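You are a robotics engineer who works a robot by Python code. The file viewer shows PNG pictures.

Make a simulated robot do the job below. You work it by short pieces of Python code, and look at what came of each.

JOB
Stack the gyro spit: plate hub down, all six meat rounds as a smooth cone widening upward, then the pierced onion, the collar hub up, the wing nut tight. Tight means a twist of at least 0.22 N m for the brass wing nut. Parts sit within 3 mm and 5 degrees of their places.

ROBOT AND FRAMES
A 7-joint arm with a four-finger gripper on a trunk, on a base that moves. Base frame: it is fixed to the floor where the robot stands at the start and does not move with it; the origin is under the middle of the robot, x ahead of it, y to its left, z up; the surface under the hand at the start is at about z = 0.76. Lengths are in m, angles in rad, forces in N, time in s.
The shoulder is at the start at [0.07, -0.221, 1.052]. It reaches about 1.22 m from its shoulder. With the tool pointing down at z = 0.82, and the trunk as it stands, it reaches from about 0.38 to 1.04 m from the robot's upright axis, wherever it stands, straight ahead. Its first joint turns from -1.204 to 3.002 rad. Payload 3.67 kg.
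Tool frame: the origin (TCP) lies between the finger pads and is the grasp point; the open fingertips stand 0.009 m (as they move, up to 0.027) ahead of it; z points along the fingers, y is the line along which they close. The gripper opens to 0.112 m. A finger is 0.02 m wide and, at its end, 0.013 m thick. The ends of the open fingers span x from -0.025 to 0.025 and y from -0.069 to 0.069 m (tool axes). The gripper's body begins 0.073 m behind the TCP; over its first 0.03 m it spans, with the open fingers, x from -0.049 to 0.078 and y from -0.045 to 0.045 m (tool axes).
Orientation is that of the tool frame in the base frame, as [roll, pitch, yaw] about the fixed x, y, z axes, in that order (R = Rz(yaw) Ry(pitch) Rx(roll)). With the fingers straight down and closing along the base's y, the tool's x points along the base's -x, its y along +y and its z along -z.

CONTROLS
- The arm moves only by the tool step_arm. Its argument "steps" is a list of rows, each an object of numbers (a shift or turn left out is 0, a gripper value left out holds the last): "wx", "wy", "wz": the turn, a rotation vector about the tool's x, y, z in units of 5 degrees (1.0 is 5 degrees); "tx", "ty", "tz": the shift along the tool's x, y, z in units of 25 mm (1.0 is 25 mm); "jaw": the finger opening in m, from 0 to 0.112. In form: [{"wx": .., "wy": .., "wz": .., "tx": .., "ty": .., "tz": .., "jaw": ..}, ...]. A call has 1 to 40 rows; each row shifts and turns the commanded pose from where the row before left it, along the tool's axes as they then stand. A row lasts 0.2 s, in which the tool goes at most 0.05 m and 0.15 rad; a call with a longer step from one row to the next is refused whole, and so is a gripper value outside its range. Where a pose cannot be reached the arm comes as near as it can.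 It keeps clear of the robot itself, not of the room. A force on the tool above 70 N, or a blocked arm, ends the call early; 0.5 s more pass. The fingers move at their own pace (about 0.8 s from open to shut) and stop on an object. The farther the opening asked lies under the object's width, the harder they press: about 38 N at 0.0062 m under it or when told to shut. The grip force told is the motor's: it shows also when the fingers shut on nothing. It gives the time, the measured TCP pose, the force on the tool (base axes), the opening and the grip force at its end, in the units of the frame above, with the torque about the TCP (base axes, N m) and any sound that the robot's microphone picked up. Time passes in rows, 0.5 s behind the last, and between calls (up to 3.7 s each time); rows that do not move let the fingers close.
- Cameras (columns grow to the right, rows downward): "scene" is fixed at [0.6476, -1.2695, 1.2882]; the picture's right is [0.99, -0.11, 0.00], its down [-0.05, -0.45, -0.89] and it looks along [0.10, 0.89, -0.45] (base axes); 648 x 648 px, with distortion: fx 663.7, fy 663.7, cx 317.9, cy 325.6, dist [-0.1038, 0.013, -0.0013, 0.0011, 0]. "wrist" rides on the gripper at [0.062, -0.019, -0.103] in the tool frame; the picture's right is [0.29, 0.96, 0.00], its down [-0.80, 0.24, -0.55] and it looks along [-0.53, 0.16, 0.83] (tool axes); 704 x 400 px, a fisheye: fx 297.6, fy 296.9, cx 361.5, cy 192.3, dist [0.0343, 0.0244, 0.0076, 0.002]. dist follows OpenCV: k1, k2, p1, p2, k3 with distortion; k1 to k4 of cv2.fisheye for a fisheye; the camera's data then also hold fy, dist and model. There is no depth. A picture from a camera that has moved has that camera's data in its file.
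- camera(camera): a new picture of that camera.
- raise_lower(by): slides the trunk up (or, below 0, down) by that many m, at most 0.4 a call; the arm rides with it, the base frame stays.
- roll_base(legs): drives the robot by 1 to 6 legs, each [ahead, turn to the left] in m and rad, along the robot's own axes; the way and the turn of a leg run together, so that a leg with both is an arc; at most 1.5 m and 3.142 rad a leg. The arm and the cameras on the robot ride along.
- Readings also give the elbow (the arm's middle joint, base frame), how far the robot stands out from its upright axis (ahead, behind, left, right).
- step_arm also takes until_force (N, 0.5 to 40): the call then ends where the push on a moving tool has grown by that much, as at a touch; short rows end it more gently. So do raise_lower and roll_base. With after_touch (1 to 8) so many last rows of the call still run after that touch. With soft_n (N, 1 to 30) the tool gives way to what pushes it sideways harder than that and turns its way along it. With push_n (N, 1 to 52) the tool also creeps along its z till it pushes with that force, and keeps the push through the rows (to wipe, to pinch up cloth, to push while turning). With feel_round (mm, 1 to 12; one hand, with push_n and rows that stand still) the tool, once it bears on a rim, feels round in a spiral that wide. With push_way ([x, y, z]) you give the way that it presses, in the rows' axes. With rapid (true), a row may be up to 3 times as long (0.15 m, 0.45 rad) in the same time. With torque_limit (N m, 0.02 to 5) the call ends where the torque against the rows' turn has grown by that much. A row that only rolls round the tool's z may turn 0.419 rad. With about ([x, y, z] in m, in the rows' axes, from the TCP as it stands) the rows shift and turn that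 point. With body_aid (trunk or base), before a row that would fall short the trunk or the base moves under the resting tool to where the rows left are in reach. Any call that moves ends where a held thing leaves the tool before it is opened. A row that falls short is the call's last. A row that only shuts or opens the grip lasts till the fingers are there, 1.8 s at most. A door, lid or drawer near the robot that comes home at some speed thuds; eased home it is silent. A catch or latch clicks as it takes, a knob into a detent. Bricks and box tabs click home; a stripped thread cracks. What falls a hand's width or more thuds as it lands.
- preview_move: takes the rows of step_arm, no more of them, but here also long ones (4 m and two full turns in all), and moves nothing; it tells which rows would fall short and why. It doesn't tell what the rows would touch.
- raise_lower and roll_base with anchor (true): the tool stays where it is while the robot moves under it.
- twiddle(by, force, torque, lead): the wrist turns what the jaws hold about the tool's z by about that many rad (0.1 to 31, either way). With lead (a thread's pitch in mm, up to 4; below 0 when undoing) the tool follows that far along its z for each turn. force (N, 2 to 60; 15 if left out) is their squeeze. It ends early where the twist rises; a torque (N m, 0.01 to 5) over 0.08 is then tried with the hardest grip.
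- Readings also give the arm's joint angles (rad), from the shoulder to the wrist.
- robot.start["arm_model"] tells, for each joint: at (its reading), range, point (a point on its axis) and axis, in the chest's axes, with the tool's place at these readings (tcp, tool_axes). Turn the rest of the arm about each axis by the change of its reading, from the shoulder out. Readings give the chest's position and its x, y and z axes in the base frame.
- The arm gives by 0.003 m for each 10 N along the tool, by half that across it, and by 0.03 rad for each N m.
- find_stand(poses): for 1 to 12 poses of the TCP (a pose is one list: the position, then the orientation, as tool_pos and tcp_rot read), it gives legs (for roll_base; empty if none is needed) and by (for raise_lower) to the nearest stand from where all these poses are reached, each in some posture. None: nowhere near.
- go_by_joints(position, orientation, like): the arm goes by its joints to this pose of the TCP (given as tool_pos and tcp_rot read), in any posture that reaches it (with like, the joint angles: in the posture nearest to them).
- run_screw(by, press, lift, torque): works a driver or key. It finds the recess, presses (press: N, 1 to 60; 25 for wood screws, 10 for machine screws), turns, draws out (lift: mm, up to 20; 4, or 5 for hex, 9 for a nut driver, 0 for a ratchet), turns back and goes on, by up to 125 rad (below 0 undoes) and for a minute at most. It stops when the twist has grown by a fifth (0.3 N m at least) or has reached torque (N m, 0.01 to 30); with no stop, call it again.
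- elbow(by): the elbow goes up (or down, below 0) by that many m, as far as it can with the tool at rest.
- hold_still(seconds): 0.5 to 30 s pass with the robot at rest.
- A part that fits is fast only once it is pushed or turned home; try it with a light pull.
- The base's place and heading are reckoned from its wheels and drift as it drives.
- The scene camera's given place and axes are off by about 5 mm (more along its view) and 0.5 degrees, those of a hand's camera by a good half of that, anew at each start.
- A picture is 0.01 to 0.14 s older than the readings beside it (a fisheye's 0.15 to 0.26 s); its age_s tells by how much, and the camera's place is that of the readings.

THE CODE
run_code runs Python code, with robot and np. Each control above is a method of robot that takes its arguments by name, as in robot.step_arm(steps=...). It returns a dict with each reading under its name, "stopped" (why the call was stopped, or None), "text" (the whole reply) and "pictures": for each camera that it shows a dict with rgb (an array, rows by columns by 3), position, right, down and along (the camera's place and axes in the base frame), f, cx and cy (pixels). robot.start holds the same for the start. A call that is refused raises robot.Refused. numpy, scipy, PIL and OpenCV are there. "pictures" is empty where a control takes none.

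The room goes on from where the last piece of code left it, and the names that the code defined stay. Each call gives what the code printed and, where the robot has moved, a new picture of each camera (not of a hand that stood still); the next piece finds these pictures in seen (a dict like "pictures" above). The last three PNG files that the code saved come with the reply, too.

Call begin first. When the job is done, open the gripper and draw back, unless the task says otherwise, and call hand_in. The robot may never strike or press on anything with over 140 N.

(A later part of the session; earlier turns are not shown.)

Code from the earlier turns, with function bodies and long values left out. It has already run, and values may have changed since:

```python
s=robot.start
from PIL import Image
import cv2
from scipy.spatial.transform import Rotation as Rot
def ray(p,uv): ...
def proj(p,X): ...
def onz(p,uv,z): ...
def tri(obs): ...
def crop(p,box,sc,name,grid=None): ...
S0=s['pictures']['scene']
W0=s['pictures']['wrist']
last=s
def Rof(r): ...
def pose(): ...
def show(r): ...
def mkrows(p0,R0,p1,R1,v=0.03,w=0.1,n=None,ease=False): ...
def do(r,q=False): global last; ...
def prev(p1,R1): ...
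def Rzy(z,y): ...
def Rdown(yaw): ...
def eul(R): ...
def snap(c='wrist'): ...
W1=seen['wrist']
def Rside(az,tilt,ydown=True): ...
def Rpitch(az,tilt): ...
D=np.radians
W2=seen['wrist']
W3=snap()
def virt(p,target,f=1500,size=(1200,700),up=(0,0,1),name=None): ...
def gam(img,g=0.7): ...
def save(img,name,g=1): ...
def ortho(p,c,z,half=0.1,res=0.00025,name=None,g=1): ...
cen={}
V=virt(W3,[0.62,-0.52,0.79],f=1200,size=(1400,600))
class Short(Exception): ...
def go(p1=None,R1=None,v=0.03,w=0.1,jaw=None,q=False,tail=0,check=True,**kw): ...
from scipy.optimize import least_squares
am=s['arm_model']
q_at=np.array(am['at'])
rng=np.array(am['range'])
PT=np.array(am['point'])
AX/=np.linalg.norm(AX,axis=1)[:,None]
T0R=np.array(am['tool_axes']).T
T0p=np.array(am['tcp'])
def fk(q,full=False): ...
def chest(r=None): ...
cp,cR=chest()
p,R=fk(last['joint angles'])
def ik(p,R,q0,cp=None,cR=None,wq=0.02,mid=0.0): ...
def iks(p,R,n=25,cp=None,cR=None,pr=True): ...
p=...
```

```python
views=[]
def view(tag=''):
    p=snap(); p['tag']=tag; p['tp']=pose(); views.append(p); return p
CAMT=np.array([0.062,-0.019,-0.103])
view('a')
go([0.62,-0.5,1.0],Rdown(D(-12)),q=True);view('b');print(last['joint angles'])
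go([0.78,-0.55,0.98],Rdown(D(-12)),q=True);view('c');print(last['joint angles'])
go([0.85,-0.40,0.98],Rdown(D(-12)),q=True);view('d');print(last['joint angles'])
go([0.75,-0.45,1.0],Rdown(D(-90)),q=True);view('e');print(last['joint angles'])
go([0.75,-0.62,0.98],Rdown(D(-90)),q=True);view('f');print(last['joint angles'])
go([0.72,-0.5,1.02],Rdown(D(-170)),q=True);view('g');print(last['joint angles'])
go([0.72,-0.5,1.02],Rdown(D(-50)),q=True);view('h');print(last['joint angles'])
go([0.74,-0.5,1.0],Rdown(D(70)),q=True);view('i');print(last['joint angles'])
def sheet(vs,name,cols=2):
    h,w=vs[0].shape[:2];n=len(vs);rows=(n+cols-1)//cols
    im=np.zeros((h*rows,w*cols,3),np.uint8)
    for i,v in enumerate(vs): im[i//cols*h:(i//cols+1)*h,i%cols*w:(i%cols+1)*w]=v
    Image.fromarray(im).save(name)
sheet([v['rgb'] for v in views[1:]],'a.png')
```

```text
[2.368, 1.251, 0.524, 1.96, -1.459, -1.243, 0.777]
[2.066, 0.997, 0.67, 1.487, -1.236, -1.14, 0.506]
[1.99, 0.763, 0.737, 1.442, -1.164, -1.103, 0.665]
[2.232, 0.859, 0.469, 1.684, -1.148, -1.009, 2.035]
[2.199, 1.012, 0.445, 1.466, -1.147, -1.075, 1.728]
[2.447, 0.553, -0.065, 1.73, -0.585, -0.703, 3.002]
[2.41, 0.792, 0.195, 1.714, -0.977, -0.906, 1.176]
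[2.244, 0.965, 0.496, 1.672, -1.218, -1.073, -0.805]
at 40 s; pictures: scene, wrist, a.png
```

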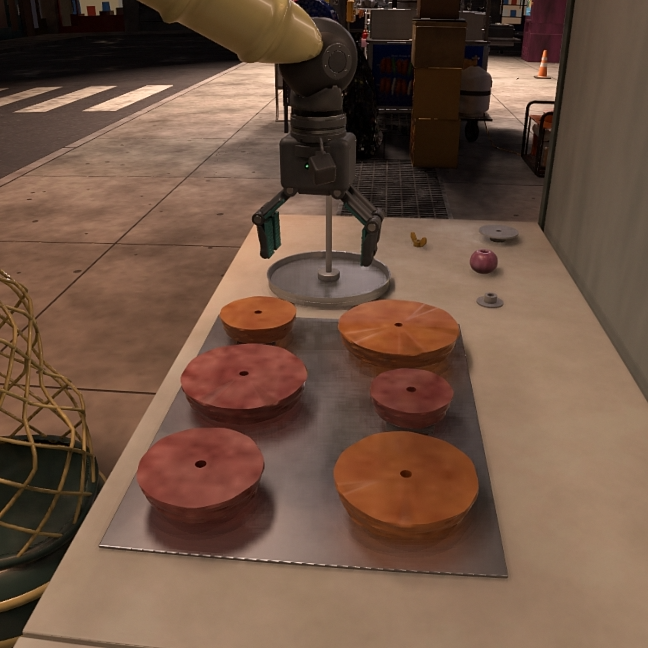

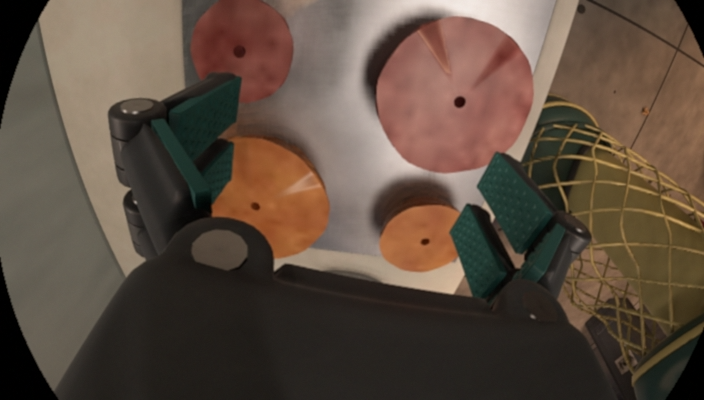

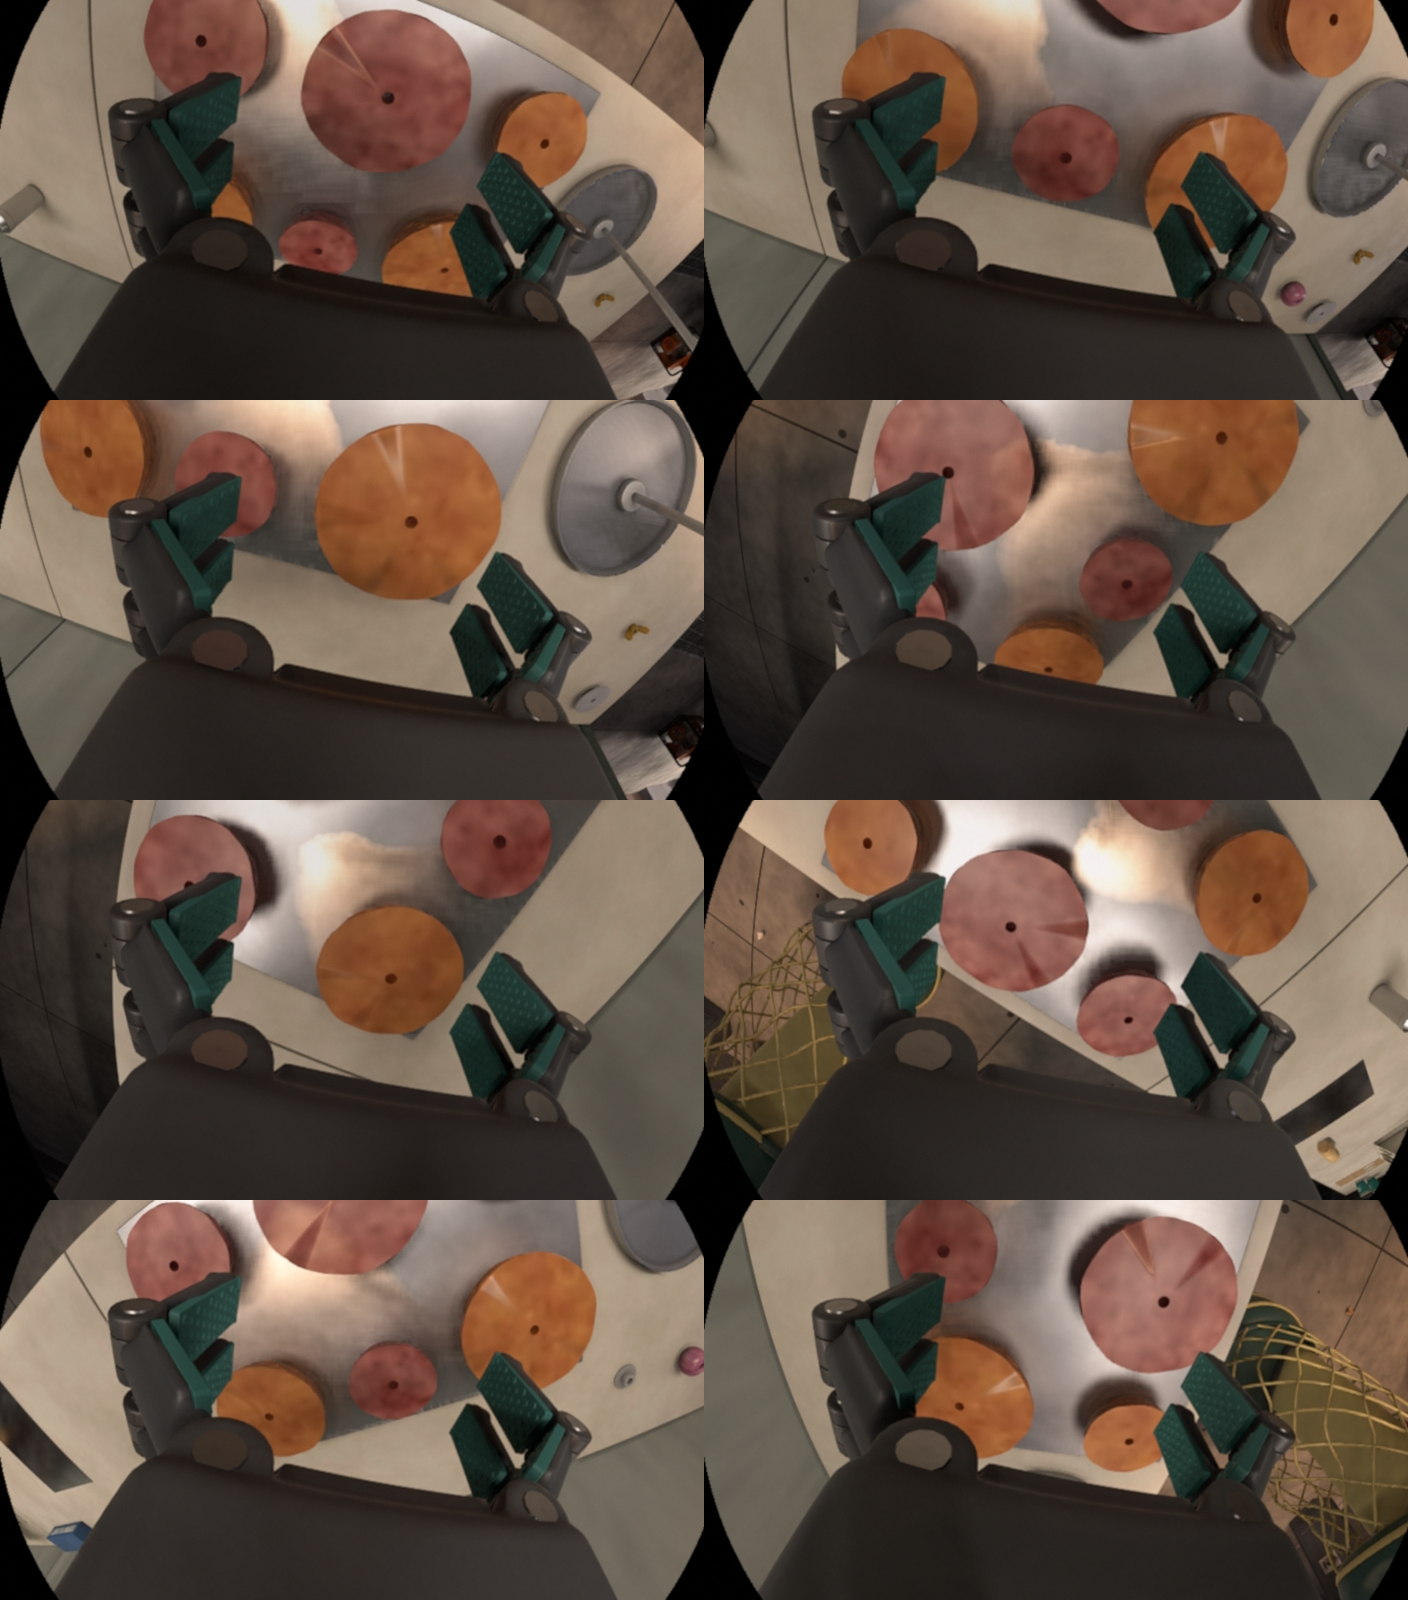

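```python
from scipy import ndimage as ndi
def hole(p,uv,rad=12,need=True):
    img=p['rgb'].astype(float);h,w=img.shape[:2]
    u0,v0=int(round(uv[0])),int(round(uv[1]))
    if not(rad<=u0<w-rad and rad<=v0<h-rad): return None
    sub=img[v0-rad:v0+rad+1,u0-rad:u0+rad+1]
    Rr=sub[...,0];bg=np.median(Rr)
    border=np.r_[sub[0],sub[-1],sub[:,0],sub[:,-1]]
    if need and (np.min(border[:,0]/(border[:,1]+1))<1.2 or border[:,0].min()<0.7*bg): return None
    lo=np.sort(Rr.ravel())[:8].mean()
    if lo>0.85*bg: return None
    sm=ndi.gaussian_filter(Rr,1.0)
    lab,n=ndi.label(Rr<(bg+lo)/2);i=np.unravel_index(sm.argmin(),sm.shape);m=lab==lab[i]
    ring=ndi.binary_dilation(m,iterations=4)&~ndi.binary_dilation(m,iterations=2)
    bg=np.median(Rr[ring]);md=ndi.binary_dilation(m,iterations=2)
    wt=np.clip(((bg-Rr)/(bg-lo)-0.2)/0.5,0,1)*md
    yy,xx=np.mgrid[:Rr.shape[0],:Rr.shape[1]]
    return np.array([u0-rad+(wt*xx).sum()/wt.sum(),v0-rad+(wt*yy).sum()/wt.sum()]),wt.sum()
def corr(p,c):
    M=np.array([p['right'],p['down'],p['along']]);q=dict(p)
    q['position']=np.array(p['position'])+M.T@c[:3]
    M2=Rot.from_rotvec(c[3:6]).as_matrix().T@M
    q['right'],q['down'],q['along']=M2
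    return q
names=list(cen)
obs=[]
for vi,v in enumerate(views+[W1,W2]):
    for n in names:
        r=hole(v,proj(v,cen[n]),11)
        if r is not None: obs.append((v,n,r[0],vi,r[1]))
print(len(obs))
def res(x):
    return np.concatenate([proj(corr(v,x[:6]),x[6+3*names.index(n):9+3*names.index(n)])-uv for v,n,uv,_,_ in obs])
x0=np.r_[np.zeros(6),np.concatenate([cen[n] for n in names])]
print('rms0',np.sqrt(np.mean(res(x0)**2)))
f=least_squares(res,x0,loss='soft_l1',f_scale=0.4,x_scale=0.001)
print(f.x[:6],np.sqrt(np.mean(res(f.x)**2)));print(names,f.x[6:].reshape(-1,3))
cov=np.linalg.inv(f.jac.T@f.jac)*0.3**2;print(np.sqrt(np.diag(cov)))
for o,e in zip(obs,res(f.x).reshape(-1,2)): print(o[3],o[1],np.round(e,2),round(o[4]))
```

```text
33
rms0 2.188293786659278
[ 0.0001  0.0065 -0.0046 -0.0013  0.0038 -0.0028] 0.7666920086805996
['FL', 'FR', 'ML', 'MR', 'NL', 'NR'] [[ 0.6631 -0.2774  0.8146]
 [ 0.8851 -0.3497  0.8121]
 [ 0.6376 -0.4717  0.8132]
 [ 0.8561 -0.5401  0.8179]
 [ 0.5851 -0.6658  0.8139]
 [ 0.8116 -0.7098  0.8136]]
[0.0005 0.0006 0.0007 0.0013 0.0012 0.0017 0.0005 0.0005 0.0007 0.0009
 0.0008 0.0015 0.0004 0.0004 0.0007 0.0007 0.0003 0.0014 0.0004 0.0004
 0.0006 0.0005 0.0006 0.0007]
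0 FL [-0.16  0.2 ] 31
0 ML [0.06 0.01] 65
0 NL [ 0.37 -0.08] 85
0 NR [ 0.17 -0.14] 20
1 FL [-0.31 -0.99] 66
1 FR [0.22 0.32] 32
1 ML [-1.15 -0.09] 116
1 MR [-0.34  1.9 ] 45
1 NL [-0.83  0.25] 106
2 FL [-0.66  0.21] 79
2 MR [-0.06 -0.6 ] 108
3 FR [-0.79 -1.5 ] 118
3 NR [-0.13 -1.19] 66
4 FR [ 1.37 -3.03] 114
4 MR [ 2.1 -0.3] 80
5 MR [0.12 0.63] 135
5 NR [0.31 0.74] 91
6 NL [-0.2 -0.2] 45
6 NR [-0.14 -0.23] 67
7 FR [-0.72  0.1 ] 61
7 MR [-0.78  0.05] 70
7 NL [-0.76  0.09] 74
8 FL [0.28 1.44] 43
8 FR [-0.3  -0.04] 53
8 MR [1.62 0.52] 131
9 FL [0.24 0.42] 48
9 ML [0.26 0.72] 73
9 NL [0.92 0.14] 69
10 FL [ 0.28 -0.28] 26
10 FR [ 0.37 -0.14] 21
10 ML [ 0.29 -0.35] 31
10 MR [0.37 0.05] 24
10 NL [-0.22 -0.55] 31
at 40 s; pictures: none, as the robot has not moved
```

```python
for v in views:
    p,R=v['tp'];M=np.array([v['right'],v['down'],v['along']])
    print(v['tag'],R.T@(v['position']-p),Rot.from_matrix(R.T@M.T).as_rotvec(),v['age_s'])
allv=views+[W1,W2]
def res2(x):
    out=[]
    for v,n,uv,vi,_ in obs:
        c=x[:6].copy();c[3:]+=x[24+3*vi:27+3*vi]
        out.append(proj(corr(v,c),x[6+3*names.index(n):9+3*names.index(n)])-uv)
    z=x[8:24:3]
    return np.r_[np.concatenate(out)/0.25,x[24:]/0.003,(z-z.mean())/0.0003,x[:3]/0.003,x[3:6]/0.005]
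f2=least_squares(res2,np.r_[x0,np.zeros(3*len(allv))],x_scale=0.001)
print(f2.x[:6]);print(f2.x[6:24].reshape(-1,3));print(f2.x[24:].reshape(-1,3));print(np.sqrt(np.mean((res2(f2.x)[:2*len(obs)]*.25)**2)))
ims=[]
for v,n,uv,vi,_ in obs:
    u0,v0=int(round(uv[0])),int(round(uv[1]))
    c=cv2.resize(v['rgb'][v0-10:v0+11,u0-10:u0+11],None,fx=8,fy=8,interpolation=cv2.INTER_CUBIC)
    if c.shape[:2]!=(168,168): continue
    c=c.copy();cv2.circle(c,(int((uv[0]-u0+10.5)*8),int((uv[1]-v0+10.5)*8)),2,(0,255,0),-1);cv2.putText(c,f'{vi}{n}',(2,14),0,.5,(255,255,255));ims.append(c)
sheet(ims,'a.png',8)
```

```text
a [ 0.0628 -0.0184 -0.102 ] [-0.5049 -0.3739  1.2395] 0.22
b [ 0.0608 -0.0178 -0.1014] [-0.505  -0.374   1.2391] 0.217
c [ 0.0608 -0.0186 -0.1013] [-0.5036 -0.3739  1.2392] 0.23
d [ 0.0613 -0.0184 -0.1024] [-0.5054 -0.3742  1.2408] 0.226
e [ 0.0613 -0.0192 -0.1008] [-0.5015 -0.3748  1.2364] 0.236
f [ 0.0612 -0.0187 -0.1004] [-0.5023 -0.3724  1.2386] 0.215
g [ 0.0622 -0.0192 -0.102 ] [-0.5052 -0.3762  1.2402] 0.208
h [ 0.0613 -0.0184 -0.1022] [-0.5036 -0.3742  1.2379] 0.215
i [ 0.0606 -0.0185 -0.1005] [-0.5062 -0.3728  1.2387] 0.205
[ 0.      0.0023 -0.0018 -0.0068  0.0052 -0.0037]
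[[ 0.6631 -0.2775  0.8115]
 [ 0.8833 -0.3502  0.8111]
 [ 0.6373 -0.4717  0.8111]
 [ 0.8577 -0.5399  0.8114]
 [ 0.5858 -0.6649  0.8112]
 [ 0.8115 -0.7085  0.8114]]
[[ 0.0006  0.0018  0.0015]
 [-0.0027 -0.0015 -0.0043]
 [-0.0003 -0.0015  0.0032]
 [ 0.005  -0.0021 -0.0015]
 [ 0.0027  0.0078 -0.0068]
 [-0.0034  0.0008  0.0028]
 [ 0.0013 -0.0019  0.0024]
 [-0.0008 -0.0022 -0.0008]
 [-0.0045  0.0003  0.0035]
 [-0.003   0.0002 -0.0002]
 [ 0.0026  0.0001 -0.0011]]
0.1589225623057684
at 40 s; pictures: a.png
```

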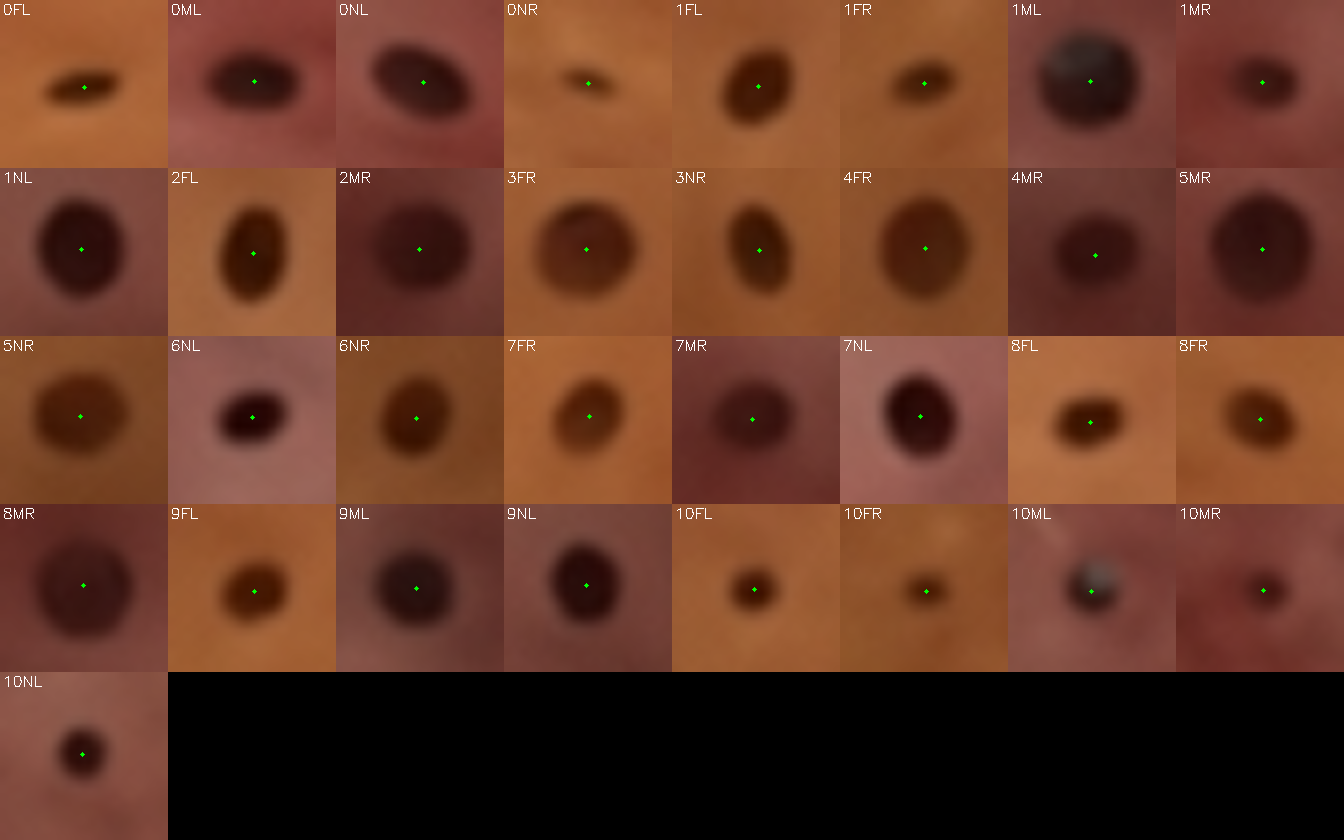

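```python
def settle(t=0.8,q=True): return do(robot.hold_still(seconds=t),q)
def view(tag='',t=0.8,cam='wrist'):
    if t: settle(t)
    p=snap(cam); p['tag']=tag; p['tp']=pose(); views.append(p); return p
oldviews=views;views=[]
view('i')
for tag,p,R in [('j',[0.78,-0.42,0.97],Rdown(D(40))),('k',[0.62,-0.55,0.98],Rdown(D(-12))),('l',[0.80,-0.55,0.96],Rdown(D(-12))),('m',[0.84,-0.42,0.98],Rdown(D(-12))),('n',[0.64,-0.36,0.98],Rdown(D(-30))),('o',[0.75,-0.45,1.0],Rdown(D(-90))),('p',[0.72,-0.62,0.98],Rdown(D(-90))),('q',[0.72,-0.5,1.02],Rdown(D(-160))),('r',[0.70,-0.5,1.0],Rdown(D(-80))),('s',[0.60,-0.5,0.93],Rpitch(D(-20),D(60)))]:
    go(p,R,q=True);a=pose();v=view(tag);print(tag,np.array(p),a[0],pose()[0],Rot.from_matrix(R.T@a[1]).as_rotvec(),Rot.from_matrix(R.T@pose()[1]).as_rotvec())
for v in views:
    p,R=v['tp'];M=np.array([v['right'],v['down'],v['along']])
    print(v['tag'],R.T@(v['position']-p),Rot.from_matrix(R.T@M.T).as_rotvec(),v['age_s'])
cen={n:f2.x[6+3*i:9+3*i] for i,n in enumerate(names)}
obs=[]
for vi,v in enumerate(views):
    for n in names:
        r=hole(v,proj(v,cen[n]),11)
        if r is not None: obs.append((v,n,r[0],vi,r[1]))
f=least_squares(res,x0,loss='soft_l1',f_scale=0.4,x_scale=0.001)
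print(len(obs),f.x[:6],np.sqrt(np.mean(res(f.x)**2)));print(names,f.x[6:].reshape(-1,3))
for o,e in zip(obs,res(f.x).reshape(-1,2)): print(o[3],o[1],np.round(e,2),end='; ')
```

```text
j [ 0.78 -0.42  0.97] [ 0.7789 -0.4198  0.969 ] [ 0.7791 -0.4198  0.9691] [0.0026 0.007  0.0055] [0.0016 0.006  0.0025]
k [ 0.62 -0.55  0.98] [ 0.6232 -0.5491  0.9831] [ 0.6231 -0.5494  0.983 ] [-0.0106 -0.005   0.0011] [-0.0086 -0.004   0.0001]
l [ 0.8  -0.55  0.96] [ 0.7949 -0.5515  0.9577] [ 0.7953 -0.5516  0.9572] [-0.0006 -0.      0.0002] [ 0.0006 -0.002   0.0002]
m [ 0.84 -0.42  0.98] [ 0.8414 -0.4187  0.979 ] [ 0.8415 -0.4189  0.9787] [0.0046 0.     0.0002] [0.0026 0.     0.0002]
n [ 0.64 -0.36  0.98] [ 0.6378 -0.3607  0.983 ] [ 0.6383 -0.3606  0.9825] [ 0.0006  0.004  -0.002 ] [ 0.0026  0.005  -0.002 ]
o [ 0.75 -0.45  1.  ] [ 0.7499 -0.4482  0.998 ] [ 0.7512 -0.4483  0.9972] [-0.0046  0.002   0.0058] [-0.0046  0.001   0.0038]
p [ 0.72 -0.62  0.98] [ 0.7211 -0.6208  0.9817] [ 0.7199 -0.6202  0.9822] [-0.0036 -0.001  -0.0032] [-0.0036 -0.001  -0.0052]
q [ 0.72 -0.5   1.02] [ 0.7214 -0.5017  1.0203] [ 0.7213 -0.5016  1.0204] [ 0.0046 -0.003   0.0011] [ 0.0046 -0.003   0.0011]
r [ 0.7 -0.5  1. ] [ 0.7001 -0.4992  0.9983] [ 0.7    -0.4992  0.9984] [ 0.0036 -0.001   0.0003] [ 0.0026 -0.001   0.0023]
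s [ 0.6  -0.5   0.93] [ 0.6022 -0.4993  0.931 ] [ 0.6023 -0.4993  0.931 ] [ 0.0029 -0.0004 -0.0013] [ 0.0029 -0.0004 -0.0013]
i [ 0.0607 -0.0187 -0.1004] [-0.5073 -0.3716  1.2384] 0.237
j [ 0.0617 -0.0187 -0.1023] [-0.5038 -0.3758  1.2382] 0.231
k [ 0.0619 -0.0182 -0.1008] [-0.5021 -0.3757  1.2387] 0.225
l [ 0.0615 -0.0177 -0.1021] [-0.5038 -0.375   1.2406] 0.236
m [ 0.0625 -0.0191 -0.101 ] [-0.5063 -0.3747  1.2393] 0.215
n [ 0.063  -0.0182 -0.1016] [-0.5056 -0.3725  1.2389] 0.209
o [ 0.0631 -0.0183 -0.1026] [-0.5021 -0.3732  1.2404] 0.235
p [ 0.0633 -0.017  -0.1015] [-0.5048 -0.3756  1.2388] 0.229
q [ 0.0618 -0.0181 -0.101 ] [-0.5055 -0.3756  1.2396] 0.219
r [ 0.0612 -0.0173 -0.1028] [-0.5042 -0.3775  1.2375] 0.211
s [ 0.0626 -0.0192 -0.102 ] [-0.5023 -0.3745  1.2402] 0.232
25 [ 0.0022  0.0062 -0.0037 -0.0017 -0.0029 -0.0038] 0.39439030161939514
['FL', 'FR', 'ML', 'MR', 'NL', 'NR'] [[ 0.664  -0.2775  0.8129]
 [ 0.8842 -0.3512  0.8129]
 [ 0.6374 -0.472   0.8131]
 [ 0.8584 -0.5403  0.8134]
 [ 0.5801 -0.671   0.8048]
 [ 0.8108 -0.7074  0.8164]]
0 FL [0.18 0.  ]; 0 ML [ 0.05 -0.21]; 0 MR [0.09 0.2 ]; 1 FR [0.44 0.23]; 2 FL [0.58 0.4 ]; 2 ML [-0.1   0.27]; 3 MR [ 0.04 -0.15]; 4 FR [-0.02  0.3 ]; 4 NR [-0.09  0.01]; 5 FL [-0.39 -0.3 ]; 5 FR [-0.26 -0.1 ]; 5 ML [-0.22 -0.04]; 6 FR [0.22 0.89]; 6 MR [0.58 0.54]; 7 MR [-0.91  0.32]; 7 NR [-0.13 -0.01]; 8 FL [-0.09 -0.71]; 8 ML [-0.09 -0.52]; 8 NL [0. 0.]; 8 NR [0.1  0.15]; 9 FR [-0.41 -0.55]; 9 ML [-0.17 -0.33]; 9 NR [ 0.45 -0.28]; 10 FL [-0.21 -0.13]; 10 MR [1.47 0.09];
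at 73 s; pictures: scene, wrist
```

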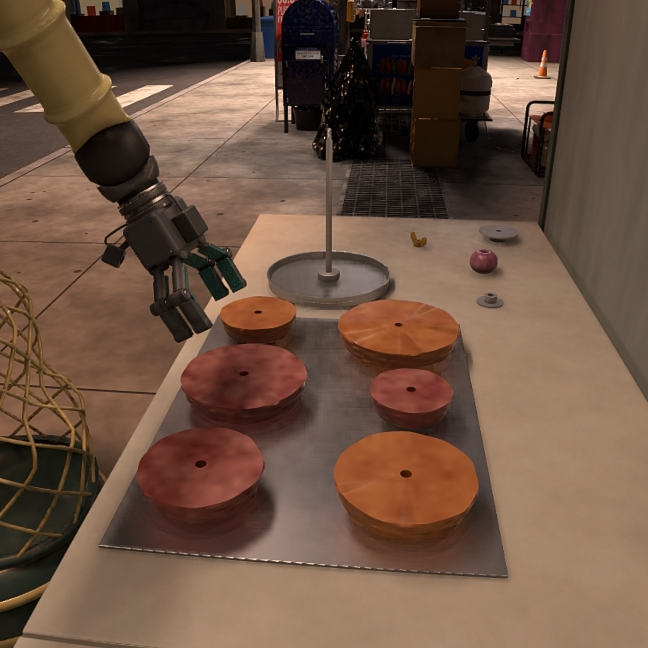

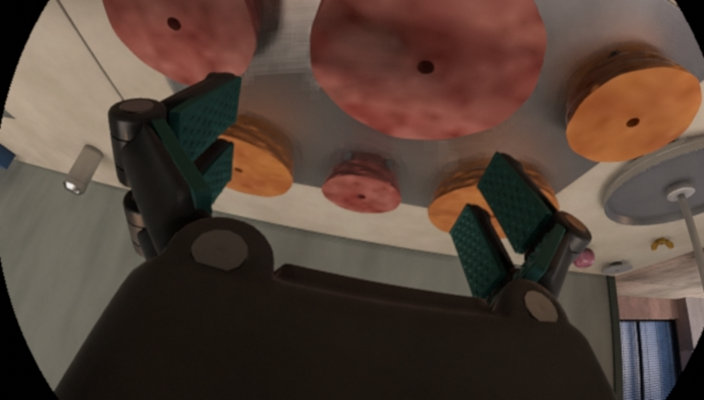

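```python
def hole2(v,X):
    uv=proj(v,X);dist=np.linalg.norm(X-v['position']);rad=int(0.0065/dist*300+5)
    r=hole(v,uv,rad+3,need=False)
    if r is None: return None
    r=hole(v,r[0],rad)
    return r
cc=f.x[:6].copy()
allv=views+[W1,W2,W0]
obs=[]
for vi,v in enumerate(allv):
    for n in names:
        r=hole2(corr(v,cc),cen[n]+[0,0,.001])
        if r is not None and np.linalg.norm(r[0]-proj(corr(v,cc),cen[n]))<4: obs.append((v,n,r[0],vi,r[1]))
def res2(x):
    out=[]
    for v,n,uv,vi,_ in obs:
        c=x[:6]+x[24+6*vi:30+6*vi]
        out.append(proj(corr(v,c),x[6+3*names.index(n):9+3*names.index(n)])-uv)
    z=x[8:24:3]
    return np.r_[np.concatenate(out)/0.2,(x[24:].reshape(-1,6)/np.array([.0006]*3+[.0012]*3)).ravel(),(z-z.mean())/0.0003,x[:3]/0.003,x[3:6]/0.005]
f2=least_squares(res2,np.r_[x0,np.zeros(6*len(allv))],x_scale=0.001)
print(len(obs),f2.x[:6]);print(f2.x[6:24].reshape(-1,3));print(f2.x[24:].reshape(-1,6).std(0));print(np.sqrt(np.mean((res2(f2.x)[:2*len(obs)]*.2)**2)))
print(np.sqrt(np.diag(np.linalg.inv(f2.jac.T@f2.jac)))[:12])
cc=f2.x[:6].copy();cen={n:f2.x[6+3*i:9+3*i].copy() for i,n in enumerate(names)}
cv_=[corr(v,cc+f2.x[24+6*i:30+6*i]) for i,v in enumerate(allv)]
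print([(o[3],o[1]) for o in obs])
ims=[]
for n,vi in [('MR',3),('MR',7),('MR',6),('FR',4),('ML',2),('NR',7)]:
    im=ortho(cv_[vi],cen[n],cen[n][2],half=0.11,res=0.0005).copy()
    for r in ([0.056] if n=='MR' else []): cv2.circle(im,(220,220),int(r/.0005),(0,255,0),1)
    ims.append(gam(im,.8))
sheet(ims,'a.png',3)
```

```text
42 [ 0.0008  0.0042 -0.0008 -0.003   0.0009 -0.0012]
[[ 0.6644 -0.2781  0.8109]
 [ 0.8838 -0.3517  0.8109]
 [ 0.6376 -0.4719  0.8108]
 [ 0.858  -0.5409  0.811 ]
 [ 0.5856 -0.6649  0.811 ]
 [ 0.8111 -0.7095  0.8108]]
[0.0003 0.0003 0.0004 0.0006 0.0006 0.0005]
0.08644041880677539
[0.0004 0.0008 0.001  0.0009 0.0011 0.0011 0.0004 0.0004 0.0013 0.0004
 0.0004 0.0013]
[(0, 'FL'), (0, 'FR'), (0, 'ML'), (0, 'MR'), (1, 'FL'), (1, 'FR'), (1, 'MR'), (2, 'FL'), (2, 'ML'), (2, 'MR'), (2, 'NL'), (3, 'MR'), (4, 'FR'), (4, 'NR'), (5, 'FL'), (5, 'FR'), (5, 'ML'), (6, 'FR'), (6, 'MR'), (7, 'MR'), (7, 'NR'), (8, 'ML'), (8, 'NL'), (8, 'NR'), (9, 'FR'), (9, 'ML'), (9, 'NR'), (10, 'FL'), (10, 'ML'), (10, 'MR'), (10, 'NL'), (11, 'FL'), (11, 'ML'), (11, 'NL'), (12, 'FL'), (12, 'FR'), (12, 'ML'), (12, 'MR'), (12, 'NL'), (13, 'FL'), (13, 'FR'), (13, 'MR')]
at 73 s; pictures: a.png
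```

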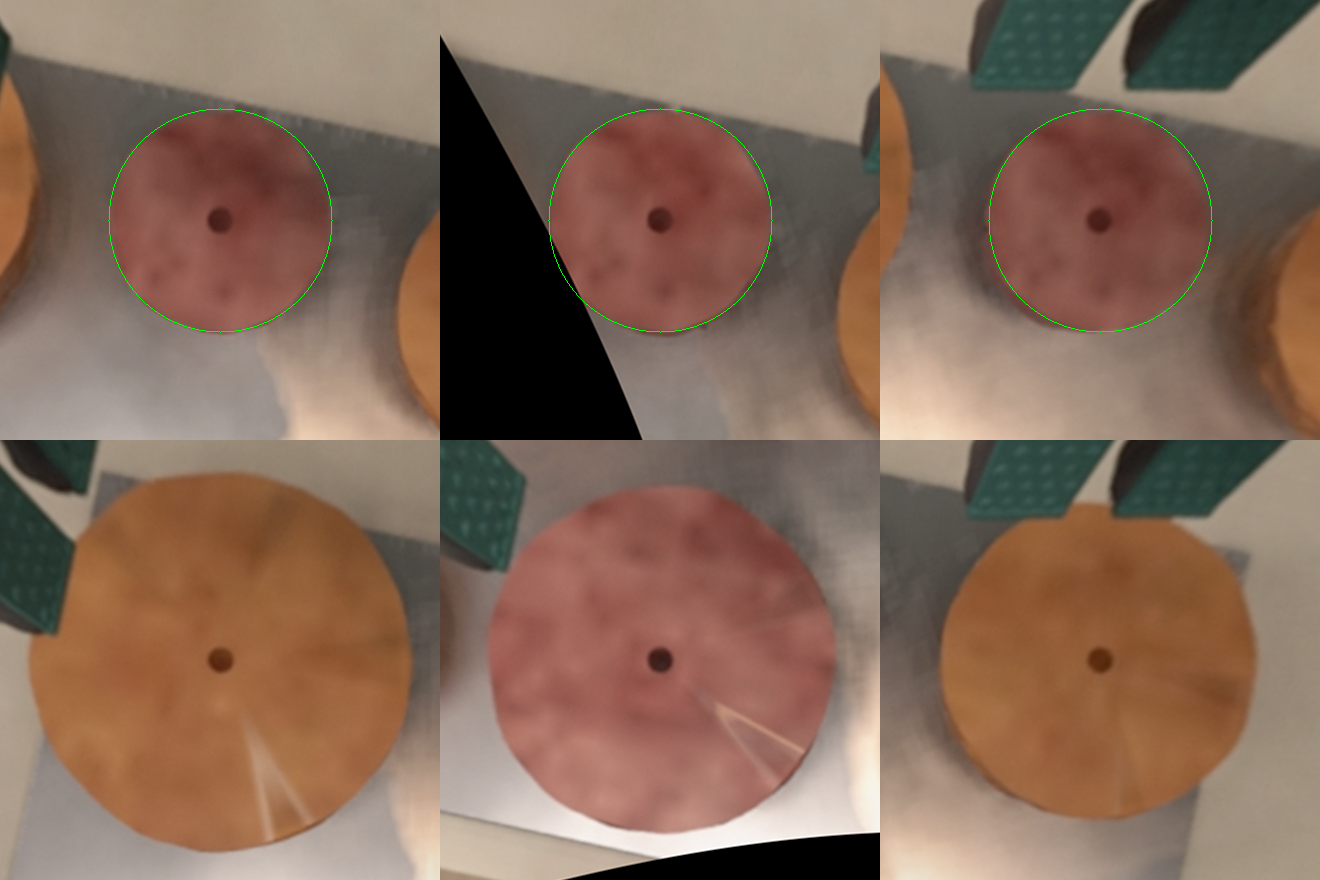

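```python
def Rtop(az,tilt):
    z=np.array([np.cos(az)*np.cos(tilt),np.sin(az)*np.cos(tilt),-np.sin(tilt)])
    return Rzy(z,[np.sin(az),-np.cos(az),0])
print(Rtop(0,D(30)), last['joint angles'])
for nm,p,az,cpx in [('spit hi',[0.80,-0.06,1.1],10,[0,0,1.27]),('spit lo',[0.80,-0.06,.81],10,[0,0,1.27]),('MR',[0.858,-0.54,.8],-15,[0,0,1.27]),('plate',[1.246,0.18,.79],15,[0.22,0,1.1]),('spit hi B',[0.80,-0.06,1.1],10,[0.22,0,1.27]),('spit lo B',[0.80,-0.06,.81],10,[0.22,0,1.27])]:
    print(nm);iks(p,Rtop(D(az),D(32)),n=15,cp=np.array(cpx),cR=np.eye(3))
```

```text
[[ 0.5    0.     0.866]
 [ 0.    -1.     0.   ]
 [ 0.866  0.    -0.5  ]] [2.525, 0.82, -0.164, 2.218, -2.557, -0.545, 2.08]
spit hi
[1.76 0.72 1.24 2.1  0.52 1.11 1.59] elb [ 0.48 -0.54  1.34] marg 0.41
[ 2.5  -0.37  0.04  2.1  -0.12  0.65 -2.77] elb [ 0.39 -0.03  1.64] marg 0.03
[ 2.    0.62  0.95  2.1  -2.62 -0.99 -1.33] elb [ 0.48 -0.5   1.43] marg 0.24
[-1.12  2.53 -2.22  2.1   0.52  0.98  1.84] elb [ 0.48 -0.5   1.44] marg 0.03
spit lo
[1.19 0.67 1.34 1.86 0.02 1.03 1.66] elb [ 0.47 -0.52  1.1 ] marg 0.65
[ 1.91 -0.37 -0.05  1.86  0.06  0.96 -2.95] elb [ 0.54 -0.03  1.4 ] marg 0.03
MR
[1.25 1.11 1.29 1.59 0.04 0.68 1.8 ] elb [ 0.31 -0.67  1.18] marg 0.92
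[ 1.56 -0.2  -0.84  1.59 -0.17  0.91 -2.11] elb [ 0.58 -0.15  1.24] marg 0.2
plate
[1.49 0.12 1.29 1.18 0.54 0.76 1.42] elb [ 0.81 -0.25  1.05] marg 0.53
[ 1.75 -0.03  0.8   1.18 -2.48 -0.58 -1.3 ] elb [ 0.81 -0.18  1.17] marg 0.38
spit hi B
spit lo B
[ 0.92  0.78  1.39  2.27 -0.23  1.36  1.63] elb [ 0.6  -0.56  1.03] marg 0.24
at 73 s; pictures: none, as the robot has not moved
```

```python
go([0.66,-0.45,1.12],Rdown(D(-12)),q=True)
Rt=Rtop(D(10),D(35));pt=[0.72,-0.38,1.15]
qq,e,pts=ik(pt,Rt,[1.76,0.72,1.24,2.1,0.52,1.11,1.59],mid=0.1);print(qq,e,pts[3])
do(robot.go_by_joints(position=pt,orientation=eul(Rt),like=[float(a) for a in qq]))
print(last['joint angles'],last['elbow'],last['chest position'])
```

```text
[1.934  1.4163 1.1879 2.2276 0.8717 0.8052 0.9459] 5.146758940029046e-10 [ 0.1811 -0.7299  1.301 ]
t 83.3 pos [0.7198, -0.3797, 1.15] rot [3.14, -0.955, 0.178] F [0.3, -0.3, -0.3] T [-0.04, 0.01, -0.01] w 0.112 g 0.1 stop None
[1.902, 1.415, 1.21, 2.227, 0.862, 0.806, 0.948] [0.1825, -0.7284, 1.2996] [-0.0002, -0.0002, 1.2783]
at 83 s; pictures: scene, wrist
```

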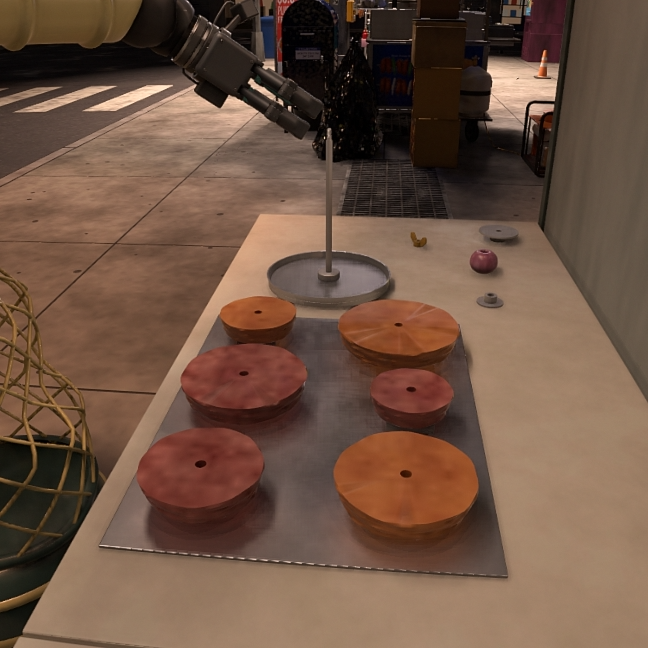

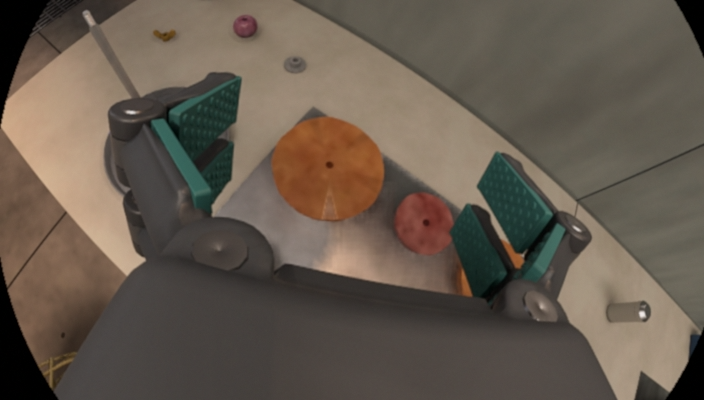

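```python
cmd=[np.array(pt,float),Rt.copy()]
def sync(): cmd[0],cmd[1]=pose()
def go(p1=None,R1=None,v=0.03,w=0.1,jaw=None,q=False,tail=0,check=True,n=None,**kw):
    p0,R0=cmd
    p1=p0 if p1 is None else np.array(p1,float); R1=R0 if R1 is None else R1
    if check and (np.linalg.norm(p1-p0)>0.04 or Rot.from_matrix(R0.T@R1).magnitude()>0.1):
        t=robot.preview_move(steps=mkrows(p0,R0,p1,R1,0.03,0.1)[:40])['text']
        if 'every row is in reach' not in t: raise Short(t)
    rows=mkrows(p0,R0,p1,R1,v,w,n)+[{'tx':0.}]*tail
    if jaw is not None: rows[0]['jaw']=float(jaw)
    bad=False
    while rows:
        r=robot.step_arm(steps=rows[:40],**kw); rows=rows[40:]
        bad=r['stopped'] or 'out of reach' in r['text']
        do(r,(q or bool(rows)) and not bad)
        if bad:
            sync()
            if 'until_force' in kw or 'torque_limit' in kw or 'feel_round' in kw: return r
            raise Short('stopped')
    cmd[0],cmd[1]=p1.copy(),R1.copy()
    if 'push_n' in kw or 'soft_n' in kw: sync()
    return r
def dirv(az): return np.array([np.cos(az),np.sin(az),0.])
def err(R=None):
    p,Rm=pose();print('  err p',(p-cmd[0])*1000,'rot',Rot.from_matrix(Rm@cmd[1].T).as_rotvec()*1000)
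SP=np.array([0.806,-0.057,0.])
sv=[]
for az,dd,z,tl in [(70,0.07,1.08,15),(20,0.07,1.08,15),(-25,0.07,1.08,15),(10,0.07,0.87,30)]:
    if z<1: go(SP-dd*dirv(D(az))+[0,0,1.08],Rtop(D(az),D(tl)),q=True)
    go(SP-dd*dirv(D(az))+[0,0,z],Rtop(D(az),D(tl)),q=True);sv.append(view());err();print(last['joint angles'])
sheet([v['rgb'] for v in sv],'a.png')
sheet([gam(virt(corr(v,cc),SP+[0,0,1.05 if i<3 else .785],f=1500,size=(500,600))['rgb'],.8) for i,v in enumerate(sv)],'b.png',4)
```

```text
err p [-0.6586  0.2785  0.6   ] rot [-1.6001 -1.5197  5.9366]
[1.232, 1.026, 1.742, 1.852, 2.461, 0.445, -1.161]
  err p [ 0.1785  2.3414 -1.1   ] rot [ 1.5864  3.7504 -0.8382]
[0.759, 0.803, 2.183, 2.262, 0.089, 1.028, 1.023]
  err p [-0.3585  1.6167 -1.    ] rot [-2.6706  0.1218  3.0653]
[0.801, 0.33, 2.091, 2.072, -0.476, 1.916, 1.148]
  err p [-0.6635 -0.9446 -0.5   ] rot [ 0.3388 -0.7553 -2.1801]
[0.609, 0.689, 2.063, 2.075, -0.044, 1.148, 1.119]
at 101 s; pictures: scene, wrist, a.png, b.png
```

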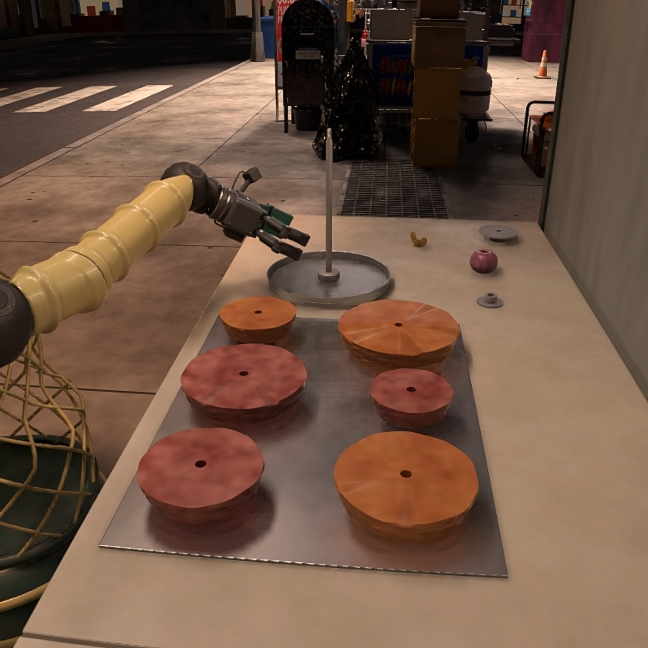

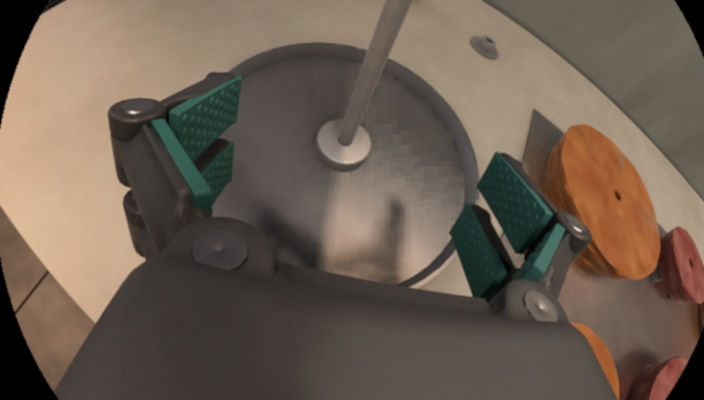

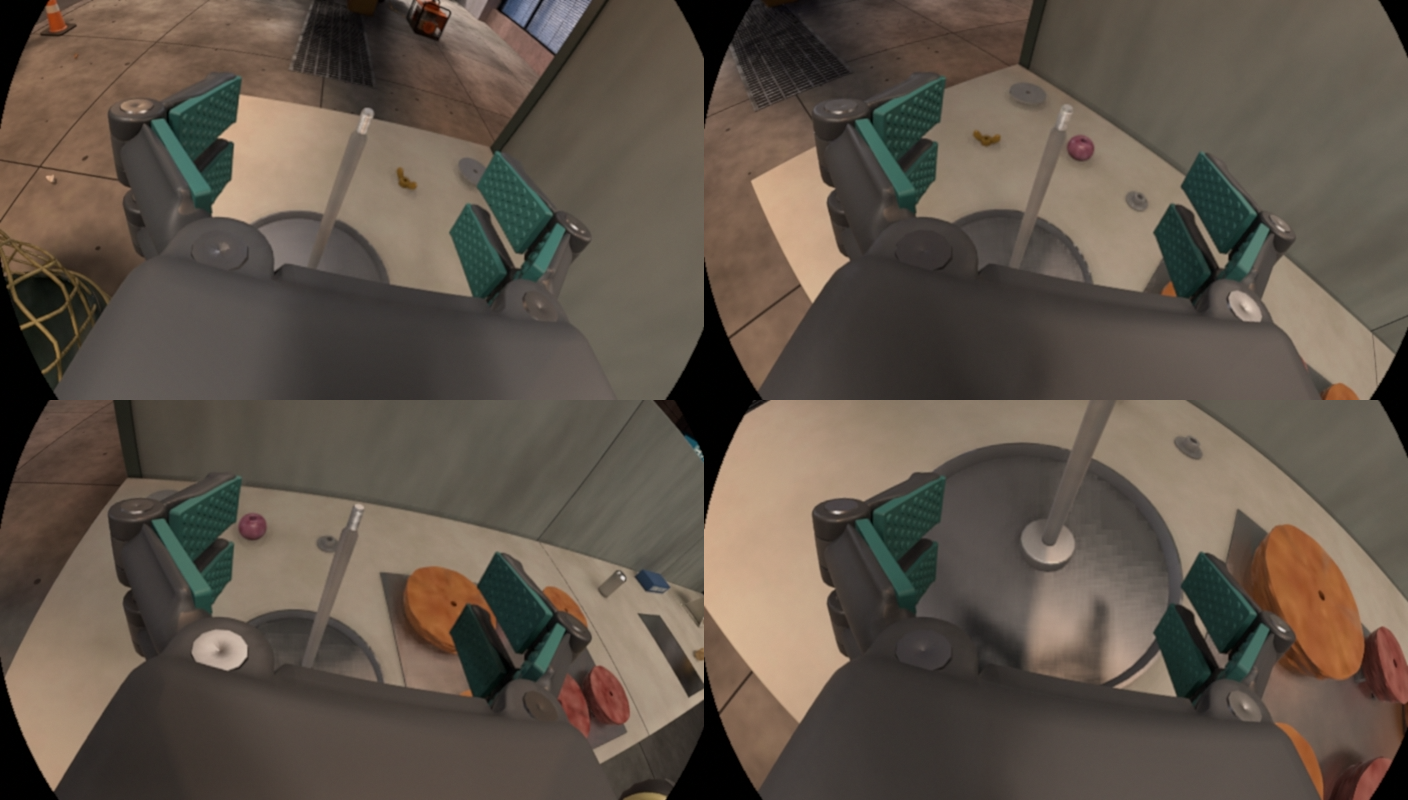

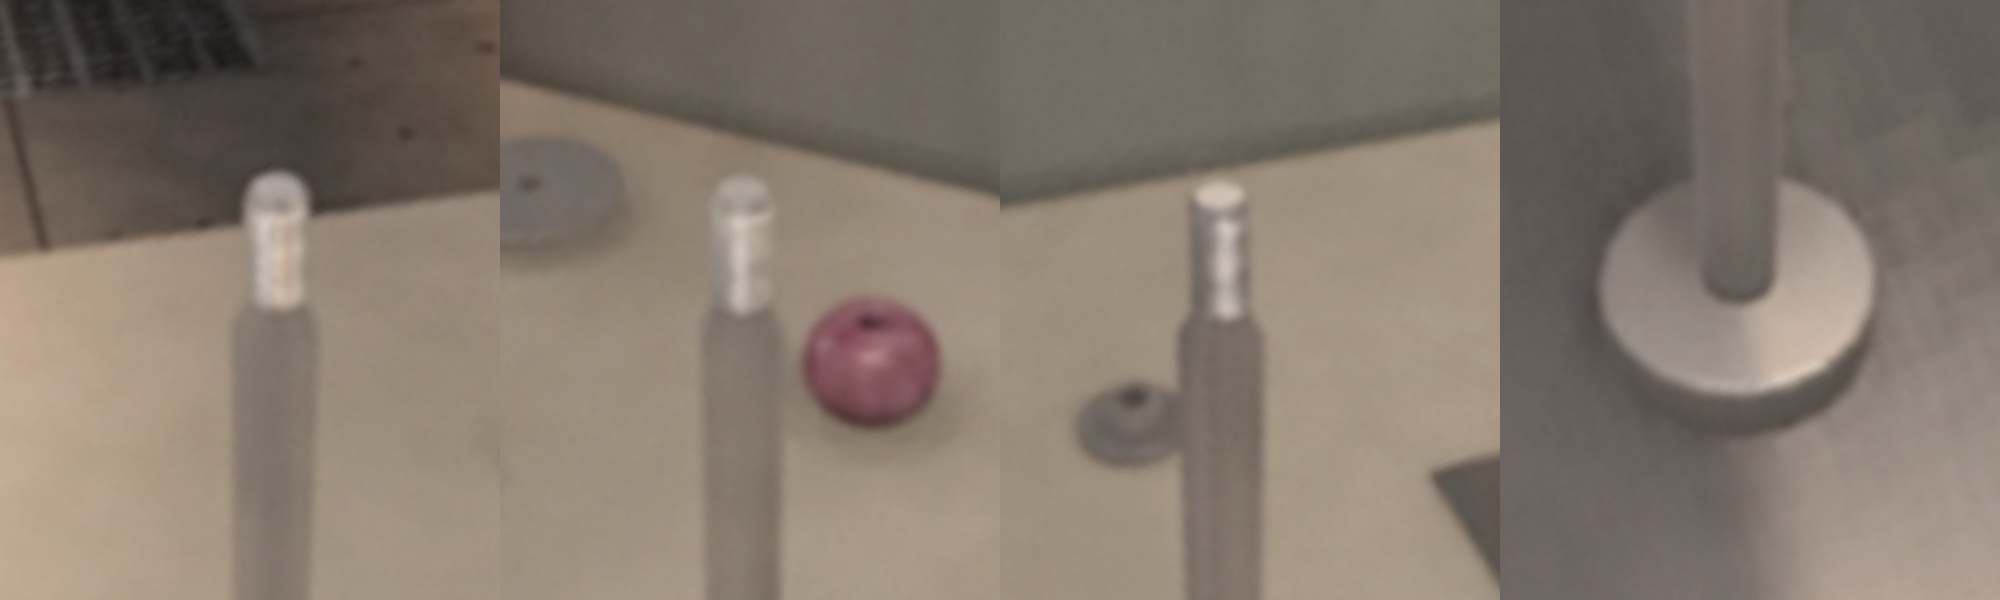

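```python
Vs=[virt(corr(v,cc),SP+[0,0,1.05 if i<3 else .785],f=1500,size=(500,600)) for i,v in enumerate(sv)]
TIP,e=tri([(Vs[0],(277,188)),(Vs[1],(243,192)),(Vs[2],(220,195))]);print('tip',TIP,e)
print('thread foot',tri([(Vs[0],(277,294)),(Vs[1],(243,298)),(Vs[2],(222,304))]))
for i,(a,b,row) in enumerate([(233,318,350),(202,283,350),(180,264,350)]):
    dd=np.linalg.norm(TIP-[0,0,.027]-Vs[i]['position']);print('rod',(b-a)/1500*dd)
for z in (.775,.78,.785): print(onz(Vs[3],(239,283),z))
csv=[corr(v,cc) for v in sv]
print('onion',tri([(Vs[1],(370,322)),(csv[2],(252.5,117))]))
print('collar',tri([(Vs[2],(134,398)),(csv[1],(434,197.5)),(csv[3],(487.5,39.5))]))
Ss=[snap('scene') for i in range(4)]
Sm=dict(Ss[0]);Sm['rgb']=np.mean([x['rgb'] for x in Ss],0).astype(np.uint8)
sob=[]
for n in names:
    r=hole(Sm,proj(Sm,cen[n]),9,need=False);r=hole(Sm,r[0],9,need=False);sob.append((cen[n],r[0]));print(n,r,proj(Sm,cen[n]))
print(proj(Sm,TIP))
crop(Sm,(310,118,350,158),20,'a.png');crop(Sm,(305,255,355,290),20,'b.png');crop(Sm,(400,215,530,315),10,'c.png')
```

```text
tip [ 0.8104 -0.0551  1.0641] [array([-2.1,  4.3]), array([ 0.6, -4.8]), array([-1.1,  0.6])]
thread foot (array([ 0.8105, -0.0551,  1.0475]), [array([-3. ,  4.8]), array([ 0.8, -3.8]), array([-2.1, -1. ])])
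rod 0.011618440782454654
rod 0.01108561320214099
rod 0.011451185978580847
[ 0.8164 -0.0547  0.775 ]
[ 0.8128 -0.0549  0.78  ]
[ 0.8091 -0.0551  0.785 ]
onion (array([ 1.1369, -0.0285,  0.8048]), [array([ 0.7, -3.4]), array([-0.1,  0.7])])
collar (array([ 1.0963, -0.1798,  0.7761]), [array([-0.2,  5.7]), array([ 0.4, -1. ]), array([0.7, 0.3])])
FL (array([257.5884, 311.7206]), np.float64(19.0950423216445)) [261.2713 312.2028]
FR (array([398.0926, 324.3036]), np.float64(23.222934648581997)) [401.4009 325.5236]
ML (array([243.3551, 373.0165]), np.float64(34.331868131868134)) [247.0411 373.4694]
MR (array([410.7762, 389.0462]), np.float64(39.776555716353116)) [413.8966 390.3356]
NL (array([200.1557, 463.5472]), np.float64(63.646651270207855)) [204.1641 463.2343]
NR (array([405.4833, 473.4673]), np.float64(68.6040404040404)) [408.4846 474.5879]
[332.6608 129.3513]
at 101 s; pictures: a.png, b.png, c.png
```

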